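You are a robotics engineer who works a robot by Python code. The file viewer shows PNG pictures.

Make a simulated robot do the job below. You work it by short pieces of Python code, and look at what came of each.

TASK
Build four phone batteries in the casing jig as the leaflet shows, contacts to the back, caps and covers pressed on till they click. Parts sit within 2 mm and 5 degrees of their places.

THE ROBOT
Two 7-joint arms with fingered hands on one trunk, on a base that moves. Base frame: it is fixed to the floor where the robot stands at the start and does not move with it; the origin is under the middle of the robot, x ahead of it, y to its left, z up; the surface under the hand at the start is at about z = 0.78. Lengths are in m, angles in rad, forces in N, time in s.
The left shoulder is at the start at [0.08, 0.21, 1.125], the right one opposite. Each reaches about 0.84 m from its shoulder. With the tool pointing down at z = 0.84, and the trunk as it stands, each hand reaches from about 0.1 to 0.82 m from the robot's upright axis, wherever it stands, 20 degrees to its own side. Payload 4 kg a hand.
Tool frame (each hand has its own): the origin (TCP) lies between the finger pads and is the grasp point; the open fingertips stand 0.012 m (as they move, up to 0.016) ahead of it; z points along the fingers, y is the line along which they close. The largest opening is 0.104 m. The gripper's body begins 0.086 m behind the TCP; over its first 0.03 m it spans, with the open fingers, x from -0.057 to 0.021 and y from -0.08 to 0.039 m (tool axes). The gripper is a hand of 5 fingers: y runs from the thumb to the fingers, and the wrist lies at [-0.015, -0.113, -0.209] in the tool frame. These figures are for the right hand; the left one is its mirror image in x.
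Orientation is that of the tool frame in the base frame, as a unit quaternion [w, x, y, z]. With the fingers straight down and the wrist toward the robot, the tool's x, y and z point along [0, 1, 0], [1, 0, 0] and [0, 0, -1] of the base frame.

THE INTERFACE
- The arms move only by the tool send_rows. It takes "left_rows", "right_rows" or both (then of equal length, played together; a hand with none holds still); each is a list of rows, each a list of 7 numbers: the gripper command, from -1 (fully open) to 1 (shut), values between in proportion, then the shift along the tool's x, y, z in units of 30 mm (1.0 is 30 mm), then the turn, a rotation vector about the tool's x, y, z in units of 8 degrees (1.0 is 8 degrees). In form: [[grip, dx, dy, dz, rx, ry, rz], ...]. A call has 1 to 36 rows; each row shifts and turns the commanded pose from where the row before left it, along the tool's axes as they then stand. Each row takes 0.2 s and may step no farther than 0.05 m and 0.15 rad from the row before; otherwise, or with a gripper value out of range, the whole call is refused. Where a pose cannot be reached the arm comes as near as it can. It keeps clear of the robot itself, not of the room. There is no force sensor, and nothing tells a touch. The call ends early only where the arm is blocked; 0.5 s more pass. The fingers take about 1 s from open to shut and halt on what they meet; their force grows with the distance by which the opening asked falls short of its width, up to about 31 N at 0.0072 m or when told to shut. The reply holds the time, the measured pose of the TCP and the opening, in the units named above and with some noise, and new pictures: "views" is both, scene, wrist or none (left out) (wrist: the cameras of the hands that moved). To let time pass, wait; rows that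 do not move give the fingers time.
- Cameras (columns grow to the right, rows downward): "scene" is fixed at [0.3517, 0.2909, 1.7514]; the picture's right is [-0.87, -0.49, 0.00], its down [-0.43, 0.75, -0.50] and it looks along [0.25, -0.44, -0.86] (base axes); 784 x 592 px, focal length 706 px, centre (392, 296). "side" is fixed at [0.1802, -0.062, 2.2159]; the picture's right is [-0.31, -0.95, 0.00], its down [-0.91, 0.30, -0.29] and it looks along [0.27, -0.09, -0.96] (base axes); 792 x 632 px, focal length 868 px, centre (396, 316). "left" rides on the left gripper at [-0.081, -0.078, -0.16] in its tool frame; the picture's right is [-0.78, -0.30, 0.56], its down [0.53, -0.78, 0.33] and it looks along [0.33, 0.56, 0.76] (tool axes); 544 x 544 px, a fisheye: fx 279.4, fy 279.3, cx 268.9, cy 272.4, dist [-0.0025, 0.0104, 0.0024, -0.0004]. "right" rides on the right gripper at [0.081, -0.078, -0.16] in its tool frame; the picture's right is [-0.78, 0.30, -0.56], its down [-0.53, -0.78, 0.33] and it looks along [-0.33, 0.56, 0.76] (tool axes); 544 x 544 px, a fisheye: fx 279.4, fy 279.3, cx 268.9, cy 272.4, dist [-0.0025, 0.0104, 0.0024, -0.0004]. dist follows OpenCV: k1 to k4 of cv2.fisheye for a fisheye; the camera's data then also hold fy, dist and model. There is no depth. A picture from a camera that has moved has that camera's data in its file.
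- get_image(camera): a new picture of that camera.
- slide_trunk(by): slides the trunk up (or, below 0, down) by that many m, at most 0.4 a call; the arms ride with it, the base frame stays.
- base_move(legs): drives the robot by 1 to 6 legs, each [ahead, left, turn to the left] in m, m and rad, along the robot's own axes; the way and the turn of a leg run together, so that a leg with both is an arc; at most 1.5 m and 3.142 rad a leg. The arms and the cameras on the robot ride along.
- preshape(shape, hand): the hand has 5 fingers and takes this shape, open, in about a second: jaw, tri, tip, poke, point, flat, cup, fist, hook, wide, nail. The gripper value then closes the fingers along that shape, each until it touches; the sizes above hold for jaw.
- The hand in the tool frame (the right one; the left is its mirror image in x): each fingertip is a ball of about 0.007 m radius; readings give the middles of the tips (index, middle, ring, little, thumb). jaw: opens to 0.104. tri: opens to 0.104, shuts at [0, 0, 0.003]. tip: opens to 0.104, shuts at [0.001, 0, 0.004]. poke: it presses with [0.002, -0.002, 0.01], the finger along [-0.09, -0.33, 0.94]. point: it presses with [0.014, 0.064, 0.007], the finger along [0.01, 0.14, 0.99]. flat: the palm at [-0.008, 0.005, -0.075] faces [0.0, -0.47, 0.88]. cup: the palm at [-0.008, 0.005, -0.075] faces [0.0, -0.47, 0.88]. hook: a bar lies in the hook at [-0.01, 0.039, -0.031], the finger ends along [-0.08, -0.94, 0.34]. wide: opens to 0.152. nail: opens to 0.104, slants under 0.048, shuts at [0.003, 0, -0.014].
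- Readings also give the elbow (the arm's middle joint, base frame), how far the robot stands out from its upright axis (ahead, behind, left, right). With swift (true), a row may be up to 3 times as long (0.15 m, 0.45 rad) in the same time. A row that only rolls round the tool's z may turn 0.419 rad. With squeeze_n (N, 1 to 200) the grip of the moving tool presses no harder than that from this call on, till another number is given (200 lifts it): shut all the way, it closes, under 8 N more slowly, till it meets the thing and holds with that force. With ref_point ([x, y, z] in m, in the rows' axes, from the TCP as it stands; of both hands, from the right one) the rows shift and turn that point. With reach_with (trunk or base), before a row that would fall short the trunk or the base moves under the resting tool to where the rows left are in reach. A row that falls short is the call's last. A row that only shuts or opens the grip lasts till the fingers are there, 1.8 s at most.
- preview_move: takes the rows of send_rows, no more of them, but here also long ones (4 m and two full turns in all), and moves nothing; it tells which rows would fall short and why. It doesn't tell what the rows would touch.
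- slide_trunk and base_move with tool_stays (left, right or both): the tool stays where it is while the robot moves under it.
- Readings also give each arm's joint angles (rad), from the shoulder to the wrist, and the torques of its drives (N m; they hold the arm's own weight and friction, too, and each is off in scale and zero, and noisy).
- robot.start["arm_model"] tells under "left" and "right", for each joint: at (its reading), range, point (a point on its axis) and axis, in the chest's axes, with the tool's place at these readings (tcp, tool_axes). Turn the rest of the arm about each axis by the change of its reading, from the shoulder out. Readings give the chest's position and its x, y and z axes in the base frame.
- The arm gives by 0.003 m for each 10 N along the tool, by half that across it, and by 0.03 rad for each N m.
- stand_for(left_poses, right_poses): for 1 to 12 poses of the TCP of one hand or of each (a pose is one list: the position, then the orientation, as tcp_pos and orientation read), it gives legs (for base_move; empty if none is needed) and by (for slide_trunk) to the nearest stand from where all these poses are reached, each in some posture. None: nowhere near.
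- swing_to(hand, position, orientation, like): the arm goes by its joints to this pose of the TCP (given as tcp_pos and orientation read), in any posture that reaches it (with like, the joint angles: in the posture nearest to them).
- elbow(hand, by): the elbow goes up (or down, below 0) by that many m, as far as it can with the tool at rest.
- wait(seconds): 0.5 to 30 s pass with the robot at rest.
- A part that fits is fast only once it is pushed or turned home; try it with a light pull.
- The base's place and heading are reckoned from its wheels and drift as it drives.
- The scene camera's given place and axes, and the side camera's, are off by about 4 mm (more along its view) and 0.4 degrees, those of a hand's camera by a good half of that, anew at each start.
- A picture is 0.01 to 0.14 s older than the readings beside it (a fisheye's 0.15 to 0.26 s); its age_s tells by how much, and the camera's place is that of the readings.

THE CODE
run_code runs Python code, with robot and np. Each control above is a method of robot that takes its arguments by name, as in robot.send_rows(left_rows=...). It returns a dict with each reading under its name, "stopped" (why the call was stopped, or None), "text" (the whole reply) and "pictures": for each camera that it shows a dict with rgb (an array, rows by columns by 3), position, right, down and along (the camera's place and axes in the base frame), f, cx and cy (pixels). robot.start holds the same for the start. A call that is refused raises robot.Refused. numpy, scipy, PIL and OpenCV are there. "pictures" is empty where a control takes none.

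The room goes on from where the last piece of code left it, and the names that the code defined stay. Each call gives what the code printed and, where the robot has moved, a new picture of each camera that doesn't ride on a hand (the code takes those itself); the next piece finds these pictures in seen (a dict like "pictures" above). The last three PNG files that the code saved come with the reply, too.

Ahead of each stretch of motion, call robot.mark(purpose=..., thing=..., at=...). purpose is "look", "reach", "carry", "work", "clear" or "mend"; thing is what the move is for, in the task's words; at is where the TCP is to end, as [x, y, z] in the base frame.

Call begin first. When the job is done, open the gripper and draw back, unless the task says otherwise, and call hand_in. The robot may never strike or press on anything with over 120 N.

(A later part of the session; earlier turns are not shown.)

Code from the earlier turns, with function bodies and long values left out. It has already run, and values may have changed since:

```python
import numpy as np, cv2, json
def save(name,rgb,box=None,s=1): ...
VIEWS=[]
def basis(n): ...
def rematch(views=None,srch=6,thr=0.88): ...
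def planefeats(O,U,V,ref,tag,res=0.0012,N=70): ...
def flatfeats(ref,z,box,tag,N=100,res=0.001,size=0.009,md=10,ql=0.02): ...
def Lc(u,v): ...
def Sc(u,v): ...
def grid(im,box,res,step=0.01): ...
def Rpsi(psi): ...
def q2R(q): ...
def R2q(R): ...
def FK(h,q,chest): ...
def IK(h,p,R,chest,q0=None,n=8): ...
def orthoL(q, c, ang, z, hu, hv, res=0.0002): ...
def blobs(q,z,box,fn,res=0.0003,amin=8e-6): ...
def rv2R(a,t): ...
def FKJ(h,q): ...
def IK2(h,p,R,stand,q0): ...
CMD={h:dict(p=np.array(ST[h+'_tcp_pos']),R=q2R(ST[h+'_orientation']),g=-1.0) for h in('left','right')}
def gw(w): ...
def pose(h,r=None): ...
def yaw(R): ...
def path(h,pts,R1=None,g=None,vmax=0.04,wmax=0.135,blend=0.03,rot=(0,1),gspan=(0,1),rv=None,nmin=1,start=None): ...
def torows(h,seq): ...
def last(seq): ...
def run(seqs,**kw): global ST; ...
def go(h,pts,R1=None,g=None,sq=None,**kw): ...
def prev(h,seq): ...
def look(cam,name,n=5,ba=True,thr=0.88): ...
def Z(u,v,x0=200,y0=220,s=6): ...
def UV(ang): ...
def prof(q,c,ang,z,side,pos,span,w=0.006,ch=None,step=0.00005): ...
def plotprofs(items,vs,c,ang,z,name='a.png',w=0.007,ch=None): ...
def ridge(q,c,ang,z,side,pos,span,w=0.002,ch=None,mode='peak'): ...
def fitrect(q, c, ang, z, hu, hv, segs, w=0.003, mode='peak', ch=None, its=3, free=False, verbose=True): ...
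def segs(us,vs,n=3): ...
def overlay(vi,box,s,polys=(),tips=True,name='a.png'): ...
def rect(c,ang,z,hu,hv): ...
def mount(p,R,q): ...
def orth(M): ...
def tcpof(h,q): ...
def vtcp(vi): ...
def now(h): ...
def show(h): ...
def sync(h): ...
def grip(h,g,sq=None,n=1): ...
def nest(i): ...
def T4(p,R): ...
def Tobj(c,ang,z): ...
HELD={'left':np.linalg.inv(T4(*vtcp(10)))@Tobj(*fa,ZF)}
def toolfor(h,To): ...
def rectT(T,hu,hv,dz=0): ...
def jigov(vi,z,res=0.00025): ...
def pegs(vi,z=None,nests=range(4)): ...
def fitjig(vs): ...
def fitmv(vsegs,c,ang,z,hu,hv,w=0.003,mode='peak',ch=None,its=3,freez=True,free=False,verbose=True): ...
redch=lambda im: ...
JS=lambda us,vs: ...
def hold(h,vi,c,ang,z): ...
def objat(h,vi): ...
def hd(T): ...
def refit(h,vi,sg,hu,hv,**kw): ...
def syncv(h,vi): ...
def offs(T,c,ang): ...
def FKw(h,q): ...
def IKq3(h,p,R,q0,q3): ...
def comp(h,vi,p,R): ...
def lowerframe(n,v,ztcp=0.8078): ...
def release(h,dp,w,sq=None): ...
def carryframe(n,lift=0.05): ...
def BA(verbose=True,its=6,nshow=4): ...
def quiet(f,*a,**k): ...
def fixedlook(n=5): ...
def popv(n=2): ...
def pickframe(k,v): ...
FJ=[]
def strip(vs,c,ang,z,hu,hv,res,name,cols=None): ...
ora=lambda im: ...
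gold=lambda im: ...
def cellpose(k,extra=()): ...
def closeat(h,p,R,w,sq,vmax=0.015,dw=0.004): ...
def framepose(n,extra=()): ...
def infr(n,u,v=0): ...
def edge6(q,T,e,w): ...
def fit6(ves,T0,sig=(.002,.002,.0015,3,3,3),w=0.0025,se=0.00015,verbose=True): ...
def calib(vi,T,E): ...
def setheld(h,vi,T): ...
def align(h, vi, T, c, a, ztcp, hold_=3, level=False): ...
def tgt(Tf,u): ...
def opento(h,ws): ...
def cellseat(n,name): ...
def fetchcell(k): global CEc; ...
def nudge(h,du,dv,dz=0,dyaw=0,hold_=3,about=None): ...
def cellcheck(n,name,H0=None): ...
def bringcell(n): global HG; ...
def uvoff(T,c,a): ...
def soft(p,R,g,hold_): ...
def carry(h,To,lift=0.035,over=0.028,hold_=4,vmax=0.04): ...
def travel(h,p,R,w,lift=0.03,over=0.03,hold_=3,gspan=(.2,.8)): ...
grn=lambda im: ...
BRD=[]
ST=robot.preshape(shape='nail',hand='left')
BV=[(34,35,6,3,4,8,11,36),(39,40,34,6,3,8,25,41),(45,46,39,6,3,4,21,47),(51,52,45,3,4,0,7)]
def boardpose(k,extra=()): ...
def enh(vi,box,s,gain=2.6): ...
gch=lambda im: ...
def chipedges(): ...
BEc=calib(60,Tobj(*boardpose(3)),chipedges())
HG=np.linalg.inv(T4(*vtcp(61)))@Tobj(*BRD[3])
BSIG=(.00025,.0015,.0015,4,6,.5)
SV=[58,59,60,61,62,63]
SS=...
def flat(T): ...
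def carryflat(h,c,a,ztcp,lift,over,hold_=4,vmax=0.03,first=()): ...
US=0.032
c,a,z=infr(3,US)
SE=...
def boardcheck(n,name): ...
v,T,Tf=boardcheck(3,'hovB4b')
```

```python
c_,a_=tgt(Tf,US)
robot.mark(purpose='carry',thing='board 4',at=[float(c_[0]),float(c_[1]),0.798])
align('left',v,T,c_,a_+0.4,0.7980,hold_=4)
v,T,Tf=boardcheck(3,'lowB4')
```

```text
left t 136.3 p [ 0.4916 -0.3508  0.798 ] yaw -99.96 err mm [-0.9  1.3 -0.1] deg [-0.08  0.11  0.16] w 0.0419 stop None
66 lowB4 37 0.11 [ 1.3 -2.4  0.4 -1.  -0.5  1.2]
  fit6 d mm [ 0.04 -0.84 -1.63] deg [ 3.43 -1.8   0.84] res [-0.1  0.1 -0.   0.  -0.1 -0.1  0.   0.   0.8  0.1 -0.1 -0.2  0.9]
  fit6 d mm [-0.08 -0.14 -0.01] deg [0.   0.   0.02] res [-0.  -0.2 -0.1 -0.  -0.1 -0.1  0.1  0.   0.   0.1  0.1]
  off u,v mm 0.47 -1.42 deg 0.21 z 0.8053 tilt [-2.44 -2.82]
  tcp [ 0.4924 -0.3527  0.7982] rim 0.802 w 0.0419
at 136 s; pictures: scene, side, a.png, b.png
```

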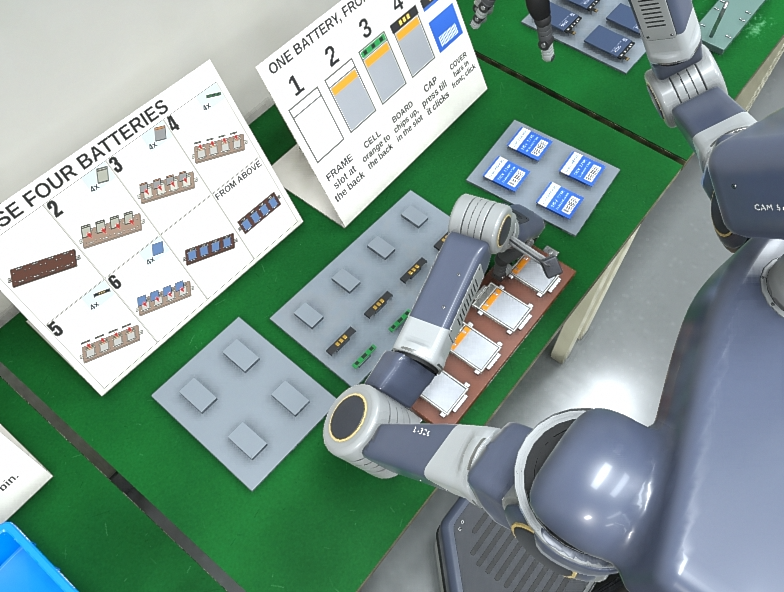

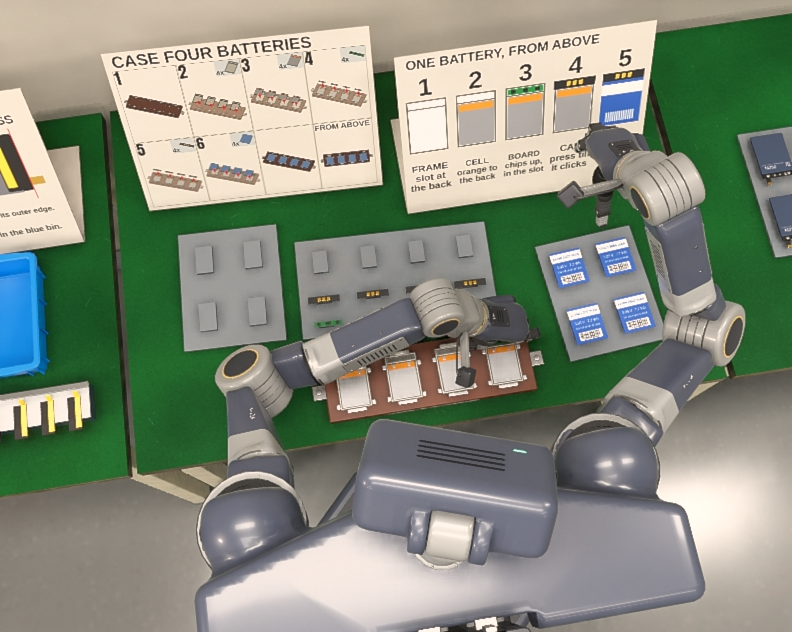

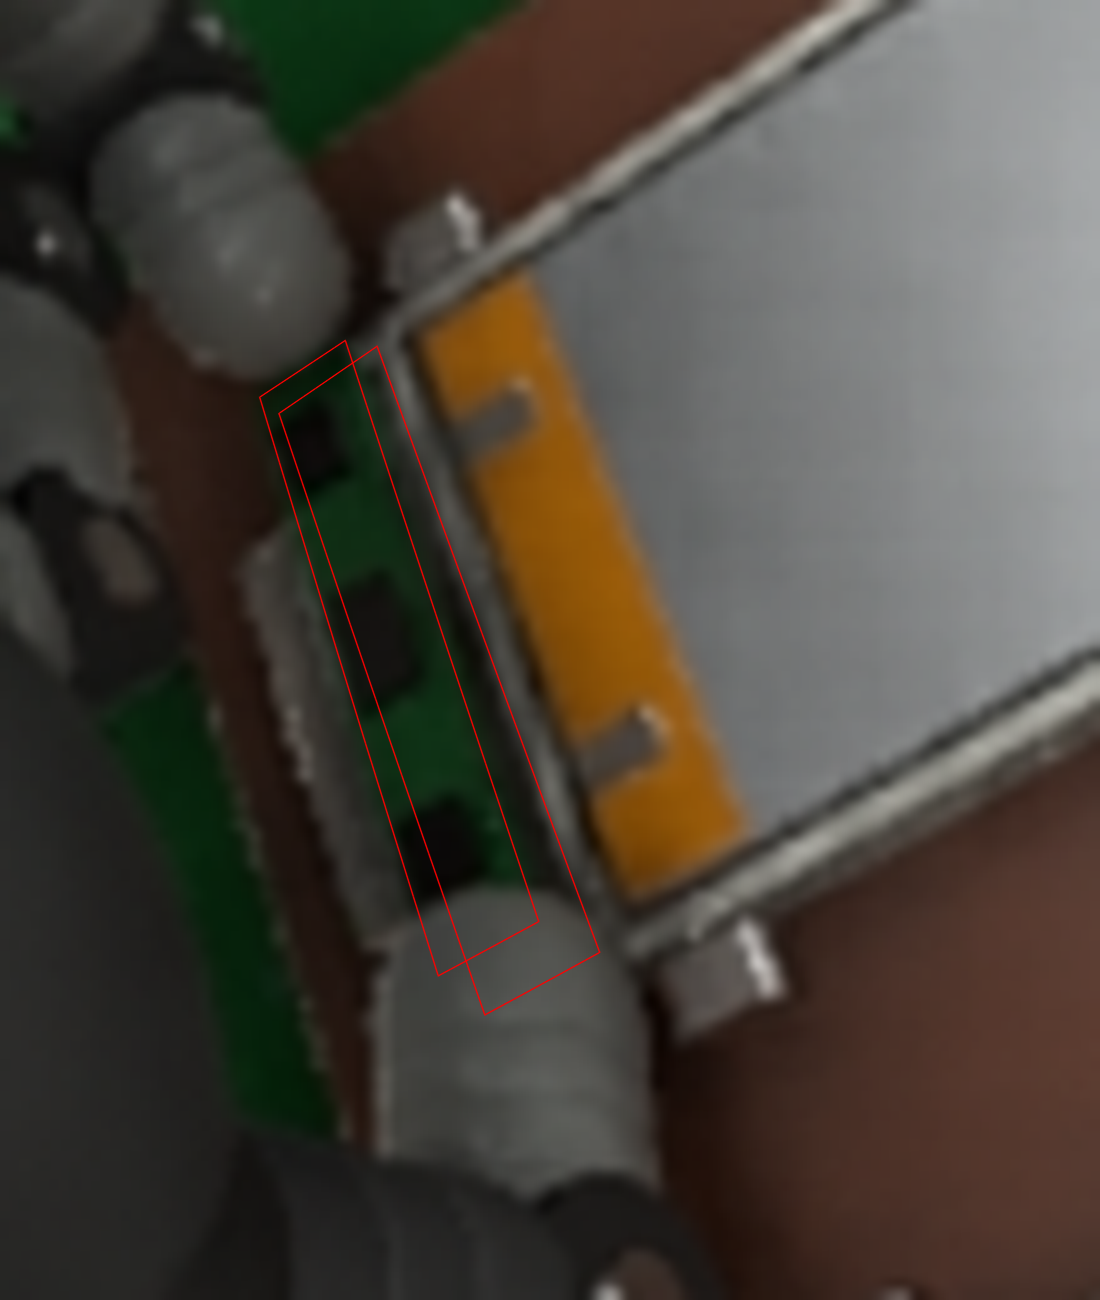

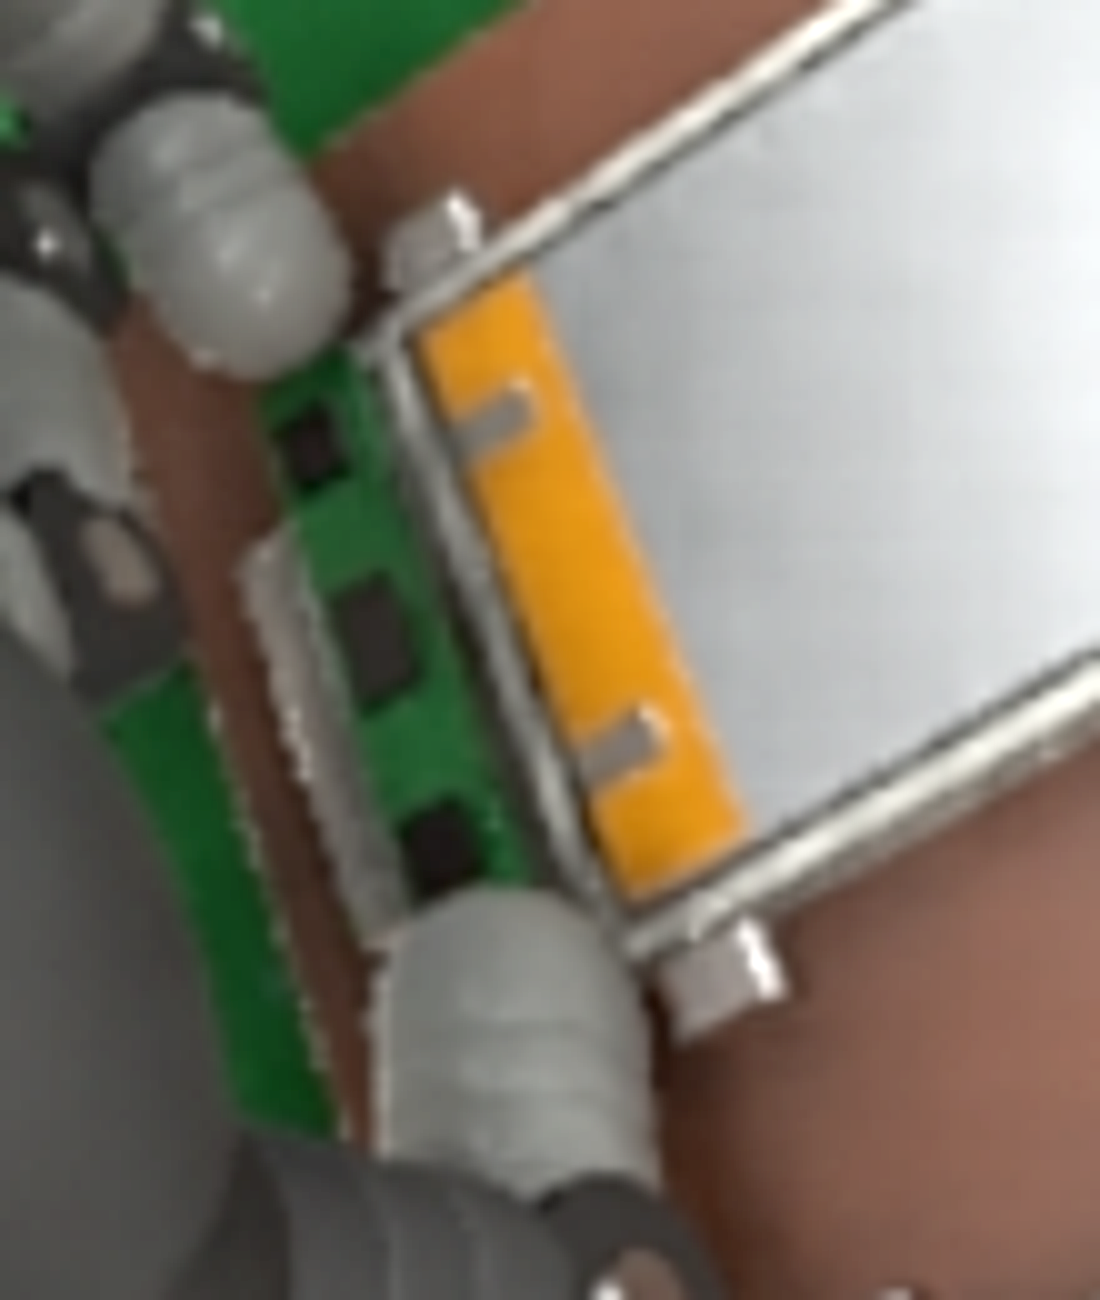

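```python
nudge('left',-0.0004,0.0012,0,0,hold_=4)
v,T,Tf=boardcheck(3,'lowB4b')
```

```text
left t 137.2 p [ 0.4935 -0.3506  0.7974] yaw -99.97 err mm [ 1.3  0.2 -0.7] deg [-0.27  0.03  0.15] w 0.0419 stop None
67 lowB4b 36 0.11 [-0.6  0.5 -0.1  0.4 -1.6 -0.4]
  fit6 d mm [ 0.11 -0.85 -1.66] deg [3.35 1.32 1.27] res [-0.1 -0.   0.1  0.1 -0.  -0.2  0.   0.1  0.2 -0.  -0.3 -0.   0.1]
  fit6 d mm [ 0.01 -0.14 -0.01] deg [0.   0.   0.07] res [-0.1 -0.  -0.2 -0.  -0.1 -0.   0.1  0.  -0.   0.1  0.1]
  off u,v mm -0.03 -0.03 deg 0.68 z 0.8051 tilt [ 0.67 -3.24]
  tcp [ 0.4922 -0.3512  0.7979] rim 0.802 w 0.0419
at 137 s; pictures: scene, side, a.png, b.png
```

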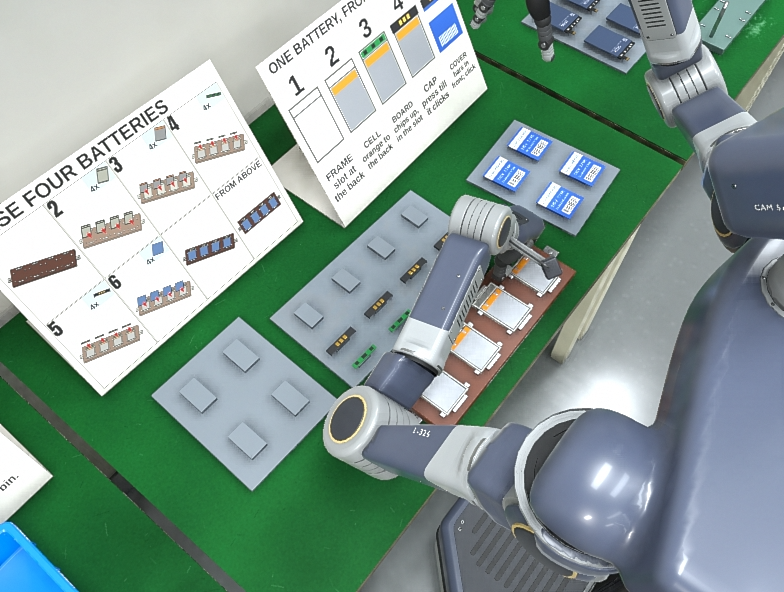

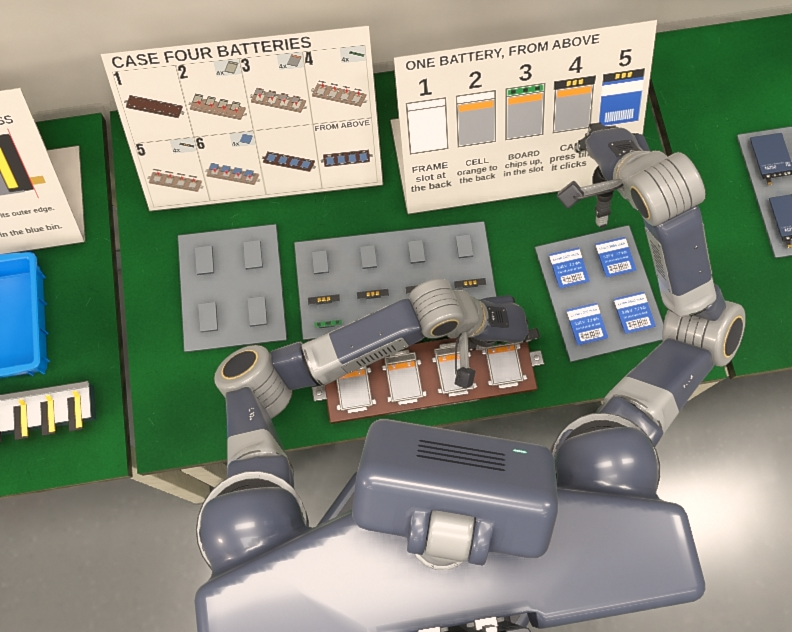

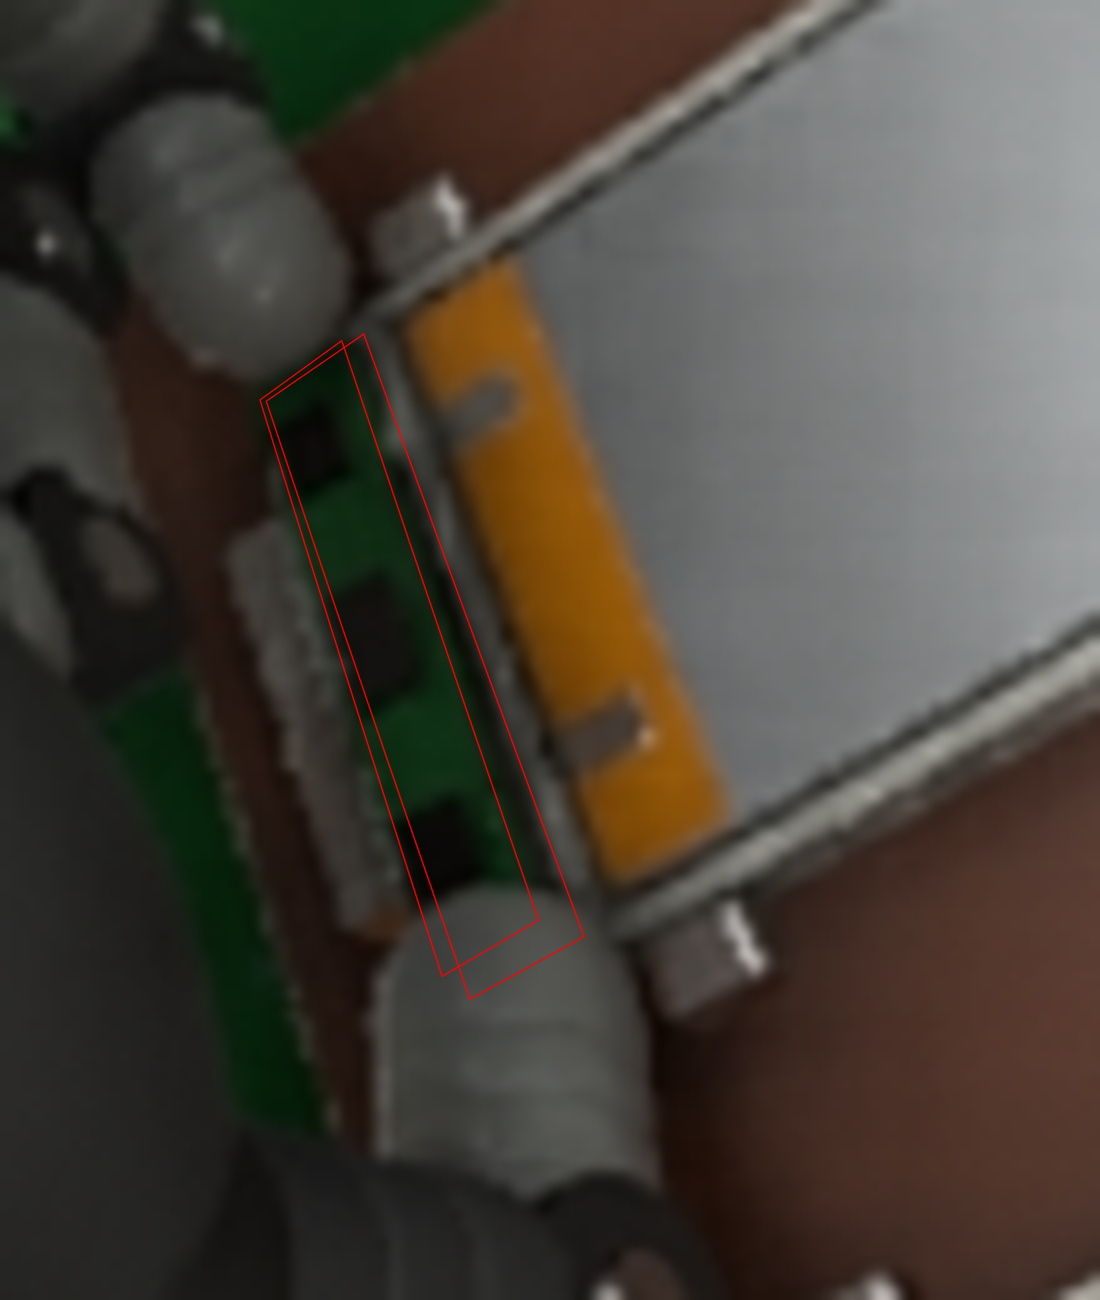

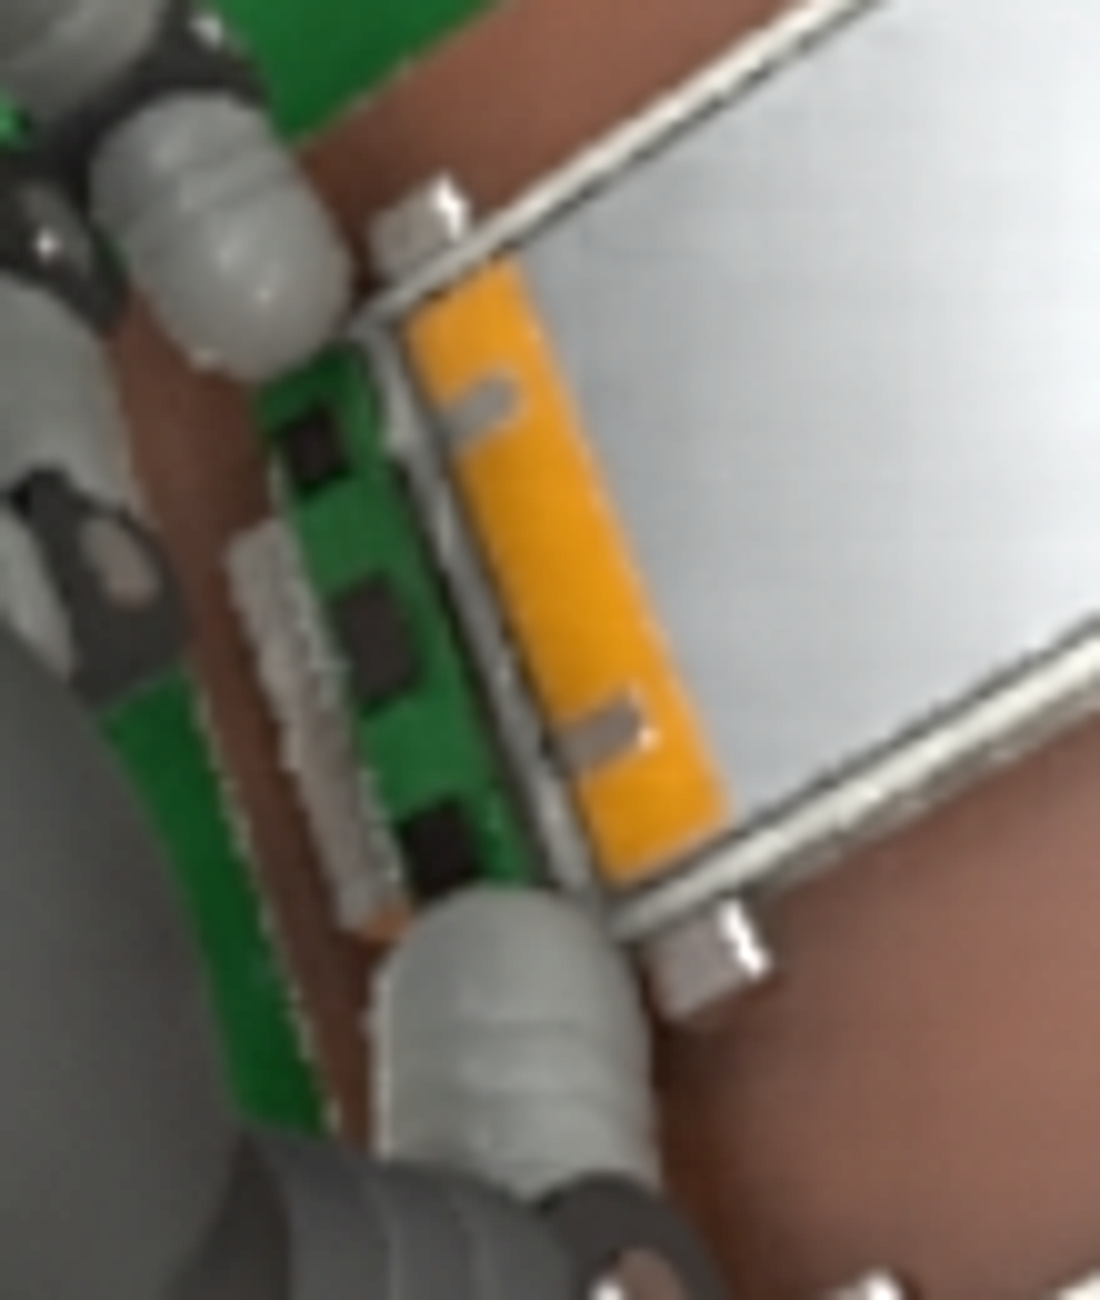

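```python
robot.mark(purpose='clear',thing='board 4',at=[float(x) for x in CMD['left']['p']])
opento('left',[0.049,0.049,0.049])
v=look('left','relB4'); print(ST['left_fingertips'])
save('b.png',enh(v,(225,255,335,385),10,1.8))
```

```text
left t 138.6 p [ 0.4935 -0.3506  0.7974] yaw -99.97 err mm [ 1.2  0.2 -0.7] deg [-0.27  0.04  0.15] w 0.0493 stop None
68 relB4 37 0.1 [-0.5  0.9 -0.1  0.4 -1.5 -0.4]
[[-0.001, 0.0304, -0.014], [0.0091, -0.0043, -0.0469], [0.0235, -0.0068, -0.0558], [0.0356, -0.0083, -0.0622], [-0.001, -0.0312, -0.0129]]
at 139 s; pictures: scene, side, b.png
```

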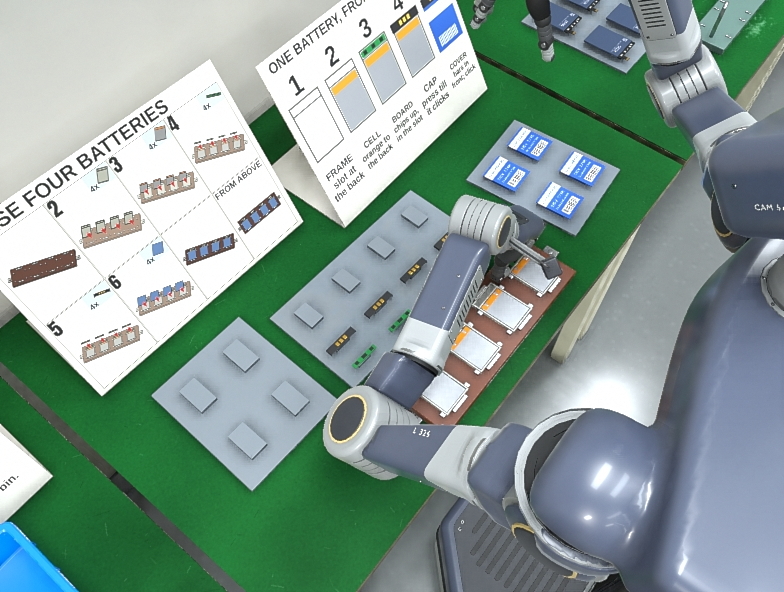

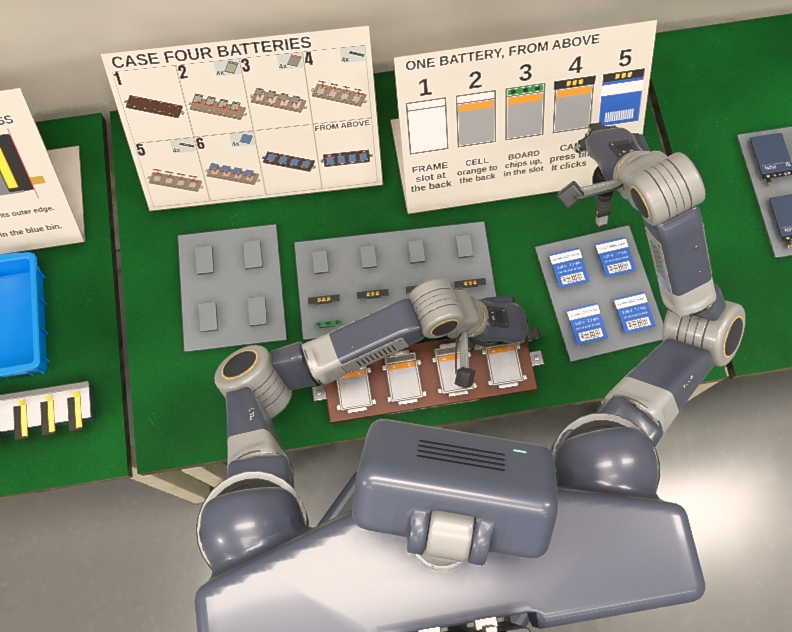

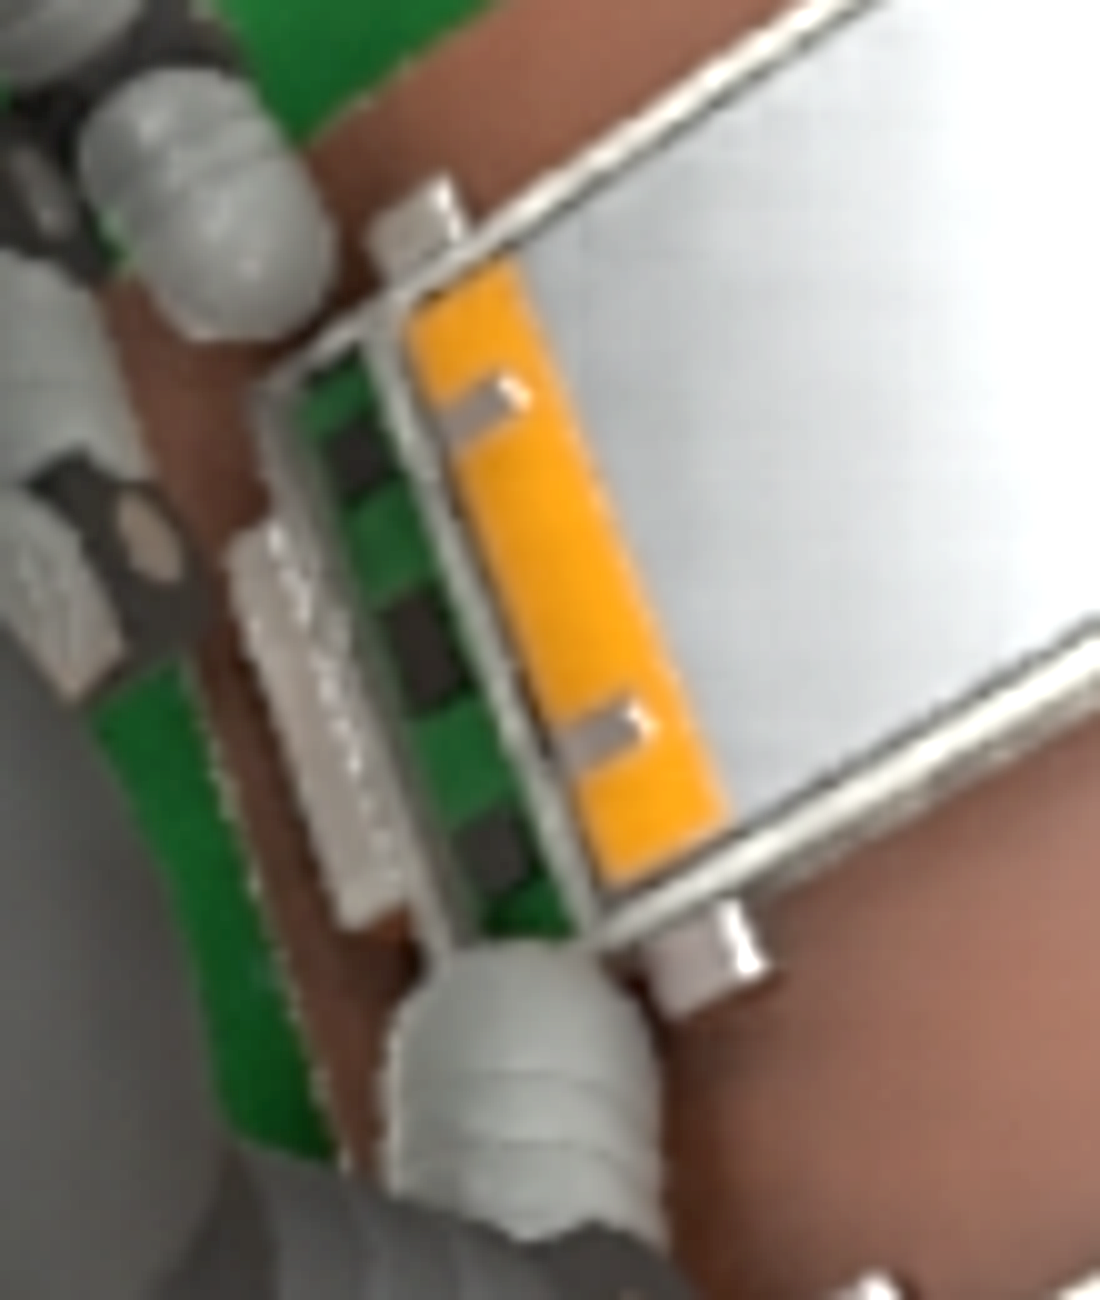

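```python
def seatboard(v,n):
    Tf=fit6([(v,SE)],Tobj(*FJ[n]),sig=(.0006,.0006,.00005,.01,.01,.3),verbose=False)
    E=[e for e in BEc if e[0]=='v']+[e for e in BEc if e[0]=='u' and e[1]>0]
    T=fit6([(v,E)],Tf@T4([US,0,-0.004],np.eye(3)),sig=(.0004,.0004,.003,4,3,.5),se=0.0001); offs(T,*tgt(Tf,US))
seatboard(v,3)
print(HG.round(4)); print(boardpose(2,extra=(58,59)))
for i in (58,59,60,61): print(i, vtcp(i)[0].round(4), VIEWS[i]['tips'][[0,4]].tolist())
```

```text
fit6 d mm [-0.62 -0.67  0.9 ] deg [ 0.51  1.64 -0.07] res [ 0.  -0.1 -0.   0.3 -0.1  0.  -0.  -0. ]
  off u,v mm -0.62 -0.67 deg -0.07 z 0.7989 tilt [ 1.54 -0.77]
[[ 1.     -0.002  -0.0011 -0.    ]
 [-0.002  -1.      0.0007  0.0003]
 [-0.0011 -0.0007 -1.     -0.0088]
 [ 0.      0.      0.      1.    ]]
(array([ 0.58260329, -0.25553791]), np.float64(-11.71259680867675), np.float64(0.7958685584664658))
58 [ 0.5658 -0.3346  0.8212] [[0.0, 0.034, -0.0077], [0.0002, -0.0349, -0.0089]]
59 [ 0.5657 -0.3371  0.8122] [[-0.0005, 0.0325, -0.0116], [0.0002, -0.033, -0.0124]]
60 [ 0.5665 -0.3334  0.7883] [[-0.0015, 0.0349, -0.0097], [0.0, -0.0353, -0.0097]]
61 [ 0.5654 -0.3354  0.7868] [[-0.001, 0.0281, -0.0148], [-0.0012, -0.0295, -0.0145]]
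at 139 s; pictures: none, as the robot has not moved
```

```python
def preboard(k):
    c,a,z=BRD[k]; R=Rpsi(a-90); p=np.r_[c,0.7985]
    robot.mark(purpose='reach',thing='board %d'%(k+1),at=[float(c[0]),float(c[1]),0.787])
    travel('left',p,R,0.055,lift=0.028,over=0.025)
    v=look('left','preB%d'%(k+1)); BV[k]=tuple(BV[k])+(v,); c,a,z=boardpose(k)
    Tb=Tobj(c,a,z); print(c,a,z,'tcp',vtcp(v)[0].round(4),'in tool',(np.linalg.inv(T4(*vtcp(v)))@Tb)[:3,3].round(4),ST['left_gripper_width'],ST['left_fingertips'][0],ST['left_fingertips'][4])
    overlay(v,(225,255,335,385),8,[rectT(Tb,.004,.0235)])
    return v
print(Rpsi(-101.8).round(3), vtcp(61)[1].round(3))
v=preboard(2)
```

```text
[[ 0.979 -0.204  0.   ]
 [-0.204 -0.979  0.   ]
 [ 0.     0.    -1.   ]] [[ 0.979 -0.205 -0.001]
 [-0.205 -0.979 -0.   ]
 [-0.001  0.001 -1.   ]]
left t 141.3 p [ 0.5842 -0.2554  0.798 ] yaw -101.86 err mm [ 1.6  0.1 -0.5] deg [-0.11  0.25 -0.15] w 0.055 stop None
69 preB3 59 0.09 [-0.2  0.5 -1.4 -0.5  0.1  0.3]
[ 0.58243609 -0.25578062] -11.691960889238185 0.7954900915209652 tcp [ 0.5846 -0.2557  0.7979] in tool [-0.0021  0.0005  0.0024] 0.055 [-0.0002, 0.0347, -0.0085] [0.0009, -0.0345, -0.0094]
at 141 s; pictures: scene, side, a.png
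```

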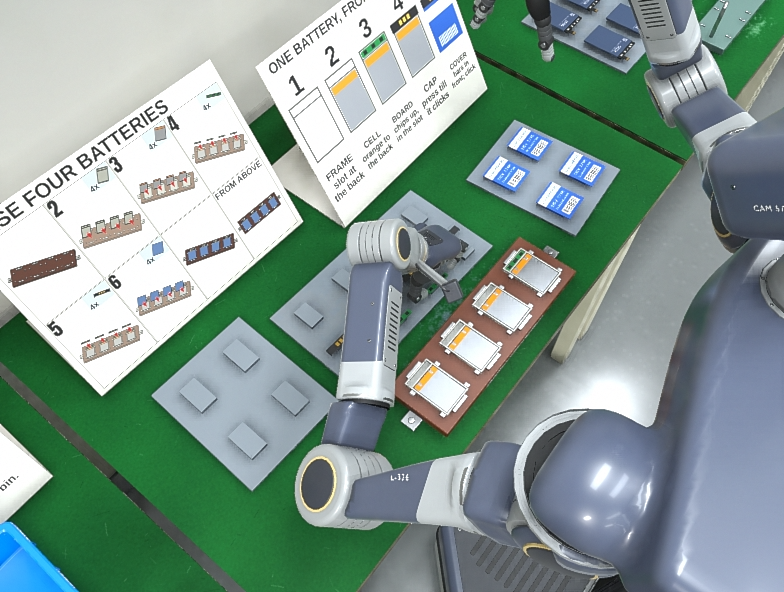

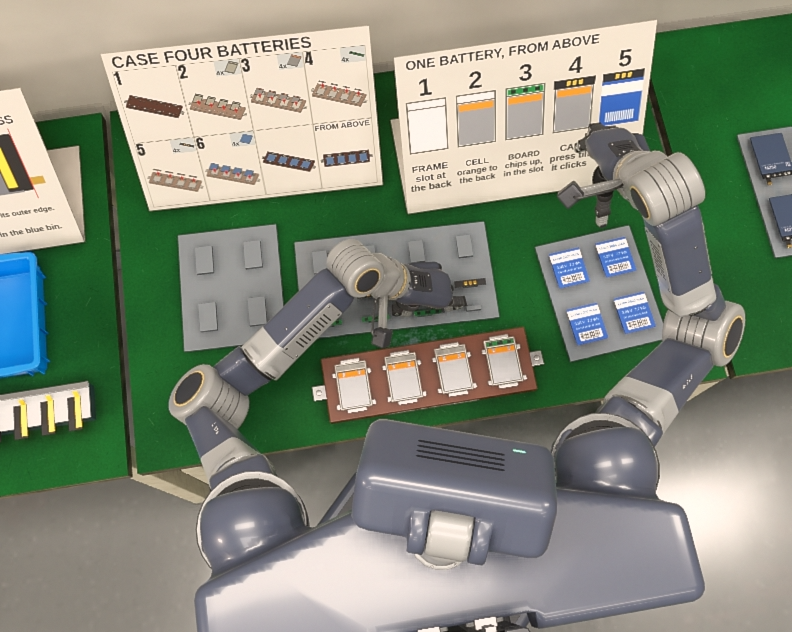

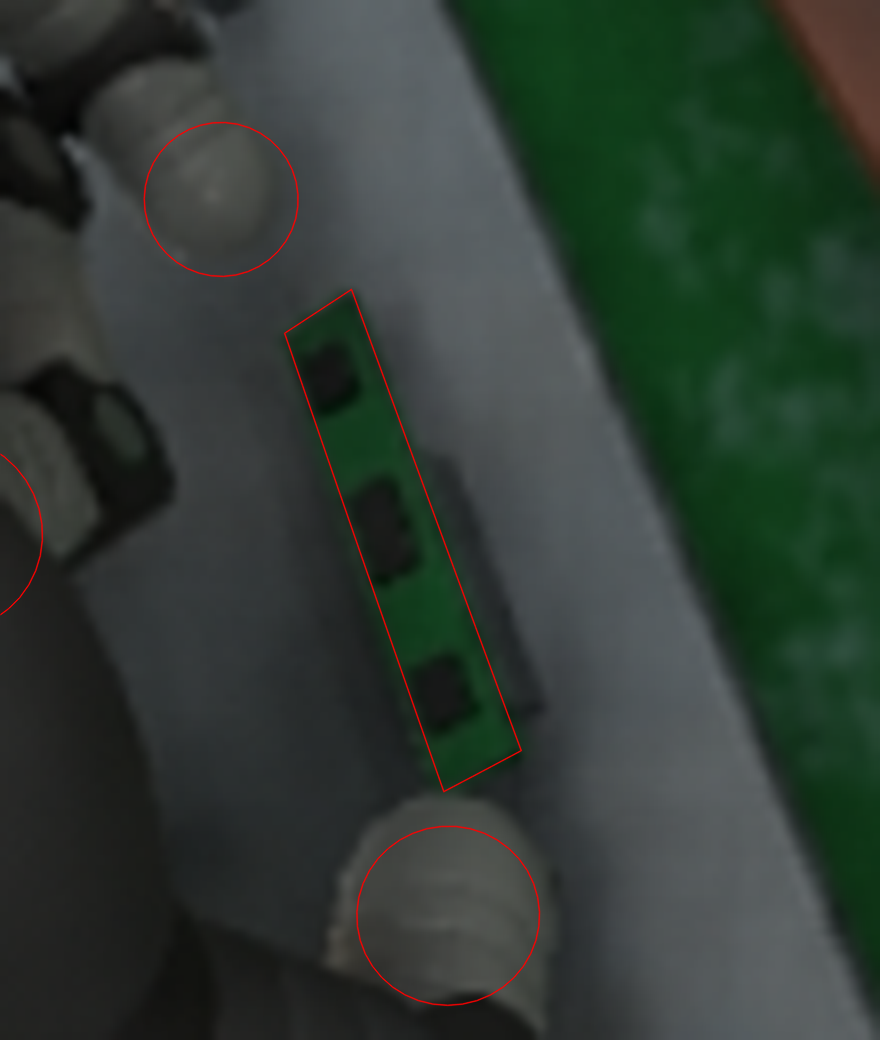

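```python
def downto(h,v,p,R,k=0.7,hold_=3):
    pc,Rc=comp(h,v,p,R); pc=p+k*(pc-p); p0=CMD[h]['p']; g=CMD[h]['g']
    seq=[(np.r_[p0[:2]+(pc[:2]-p0[:2])*f,p0[2]+(pc[2]-p0[2])*fz],Rc,g) for f,fz in((.7,.25),(1,.6),(1,.9))]+[(pc,Rc,g)]*(1+hold_)
    run({h:seq})
def intool(v,Tb): 
    M=np.linalg.inv(T4(*vtcp(v)))@Tb; print('  in tool mm',(M[:3,3]*1e3).round(2),'yaw',round(hd(Tb)-90-yaw(vtcp(v)[1]),2),'tcp',vtcp(v)[0].round(4),'w',ST[VIEWS[v]['cam']+'_gripper_width']); return M
def atboard(k,v):
    c,a,z=BRD[k]; downto('left',v,np.r_[c,0.7866],Rpsi(a-90))
    v=look('left','atB%d'%(k+1)); intool(v,Tobj(*BRD[k])); overlay(v,(225,255,335,385),8,[rectT(Tobj(*BRD[k]),.004,.0235)]); return v
v=atboard(2,v)
```

```text
left t 142.8 p [ 0.584  -0.2547  0.788 ] yaw -101.76 err mm [3. 1. 1.] deg [ 0.09  0.31 -0.16] w 0.055 stop None
70 atB3 57 0.09 [-0.1  0.2  1.7  1.  -0.1  0.1]
  in tool mm [-0.5   1.59 -8.1 ] yaw 0.14 tcp [ 0.5833 -0.2543  0.7874] w 0.055
at 143 s; pictures: scene, side, a.png
```

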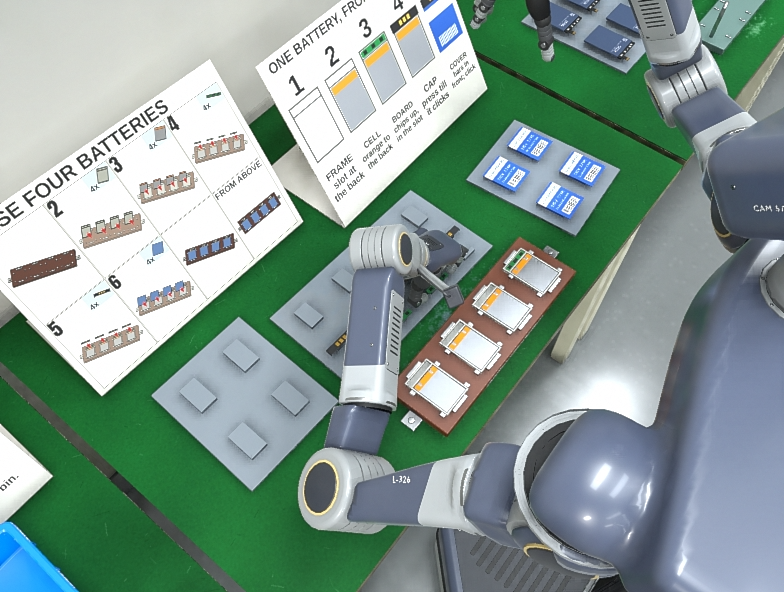

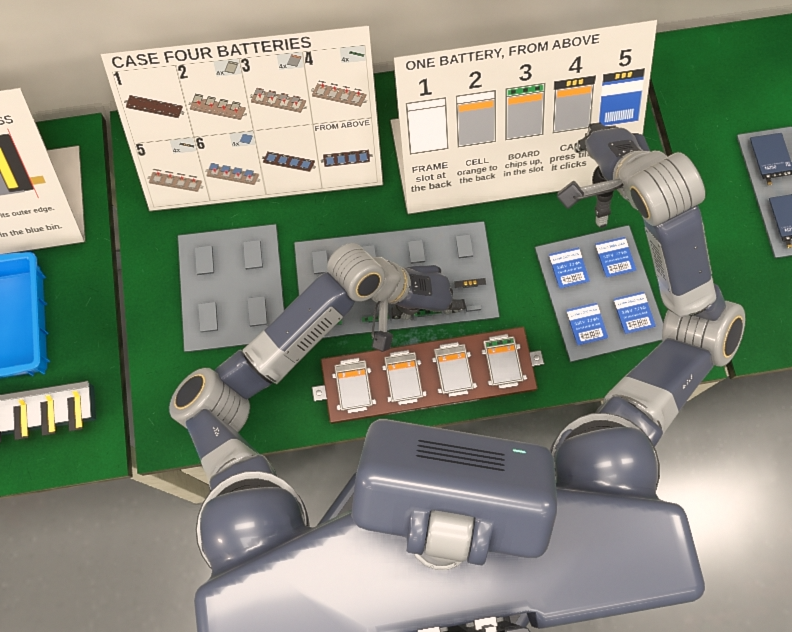

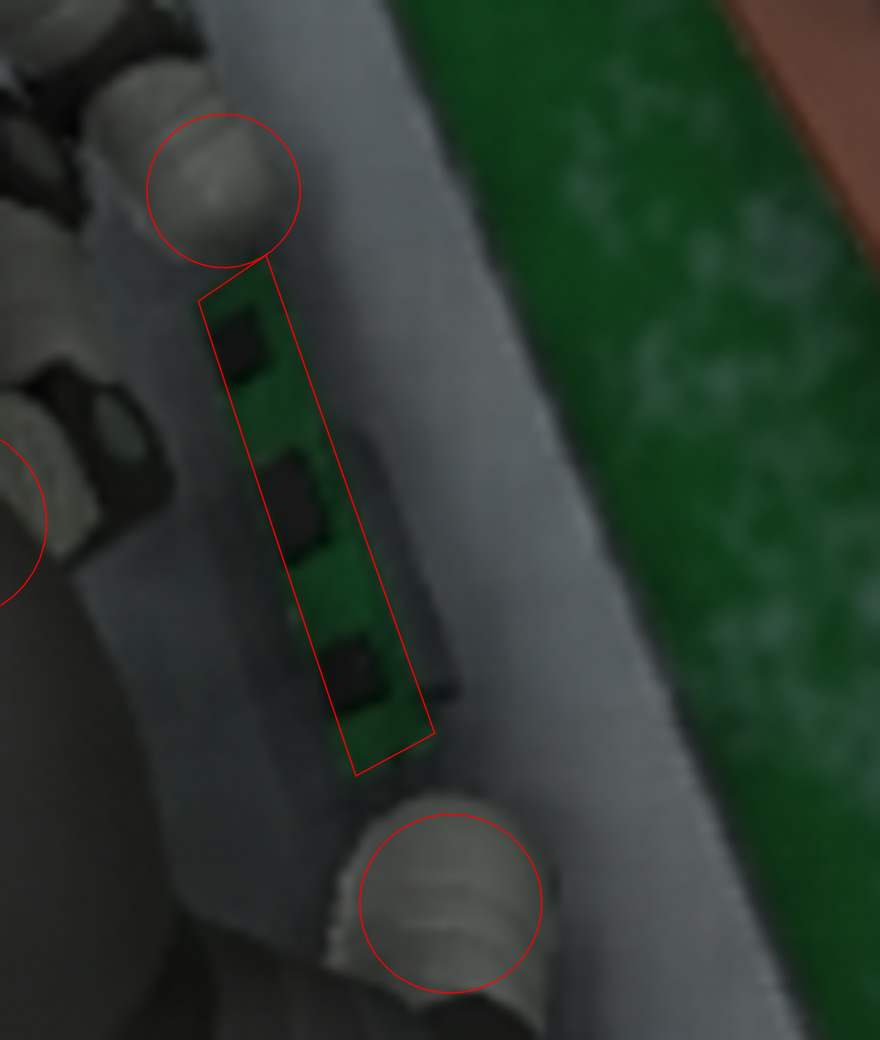

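```python
Tb=fit6([(v,BEc),(v-1,BEc)],Tobj(*BRD[2]),sig=(.001,.001,.0004,.1,.1,.5),se=0.0001); M=intool(v,Tb)
v2=look('left','atB3b'); Tb=fit6([(v2,BEc)],Tobj(*BRD[2]),sig=(.001,.001,.0001,.1,.1,.5),se=0.0001); M=intool(v2,Tb)
Tb4=fit6([(61,BEc)],Tobj(*BRD[3]),sig=(.001,.001,.0001,.1,.1,.5),se=0.0001); M=intool(61,Tb4)
print(BRD[3])
```

```text
fit6 d mm [ 0.25 -0.15 -0.18] deg [0.04 0.01 0.27] res [-0.1  0.1  0.2 -0.  -0.1  0.1  0.  -0.2  0.2  0.2 -0.1 -0.   0.2 -0.2 -0.1 -0.  -0.1  0.1 -0.   0.1  0.2 -0.2 -0.1 -0.1 -0.1  0.1]
  in tool mm [-0.25  1.74 -7.93] yaw 0.41 tcp [ 0.5833 -0.2543  0.7874] w 0.055
71 atB3b 57 0.09 [-0.1  0.1  1.7  1.  -0.   0.1]
  fit6 d mm [ 0.21 -0.09 -0.  ] deg [0.   0.   0.27] res [-0.1  0.   0.1 -0.  -0.1 -0.   0.1 -0.1  0.1  0.  -0.2 -0.1  0. ]
  in tool mm [-0.28  1.69 -8.1 ] yaw 0.41 tcp [ 0.5833 -0.2543  0.7874] w 0.055
  fit6 d mm [ 0.53 -1.1  -0.01] deg [ 0.05  0.   -0.69] res [ 0.2 -0.5  0.  -0.3 -0.1  0.   0.2  0.1  0.   0.1 -0.1 -0.3  0.1]
  in tool mm [ 0.41  1.41 -8.81] yaw -0.58 tcp [ 0.5654 -0.3355  0.7868] w 0.055
(array([ 0.56518429, -0.33572927]), np.float64(-11.711347334173308), np.float64(0.7956497339107761))
at 143 s; pictures: none, as the robot has not moved
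```

```python
def gripboard(k,v,Tb,kk=0.8):
    global HG
    pm,Rm=vtcp(v); d=np.r_[Tb[:2,3],0.7866]-pm; c=CMD['left']; p=c['p']+kk*d; R=c['R']
    run({'left':[(p,R,gw(0.055)),(p,R,gw(0.051)),(p,R,gw(0.047)),(p,R,gw(0.042)),(p,R,gw(0.036)),(p,R,gw(0.036)),(p,R,gw(0.036)),(p,R,gw(0.036))]},squeeze_n=3)
    v=look('left','gripB%d'%(k+1)); T=fit6([(v,BEc)],Tb,sig=(.0008,.0015,.0001,.5,.5,1),se=0.0001); HG=intool(v,T); HELD['left']=HG
    print(ST['left_fingertips'][0],ST['left_fingertips'][4])
    overlay(v,(225,255,335,385),8,[rectT(T,.004,.0235)]); return v
v=gripboard(2,v2,Tb=fit6([(v2,BEc)],Tobj(*BRD[2]),sig=(.001,.001,.0001,.1,.1,.5),se=0.0001,verbose=False))
```

```text
left t 145.0 p [ 0.5815 -0.2555  0.7874] yaw -101.80 err mm [1.  1.5 1. ] deg [ 0.22  0.17 -0.2 ] w 0.0424 stop None
72 gripB3 57 0.08 [ 1.5 -0.5 -1.3 -0.4  0.2  0.9]
  fit6 d mm [ 0.01 -2.04  0.06] deg [-1.77  0.36 -0.28] res [ 0.3  0.2  0.2 -0.  -0.1  0.1 -0.1 -0.5 -0.  -0.  -0.4 -0.2  0.2]
  in tool mm [ 0.56  1.43 -8.67] yaw 0.08 tcp [ 0.582  -0.2564  0.7869] w 0.0424
[0.0, 0.0292, -0.0138] [-0.001, -0.0292, -0.0146]
at 145 s; pictures: scene, side, a.png
```

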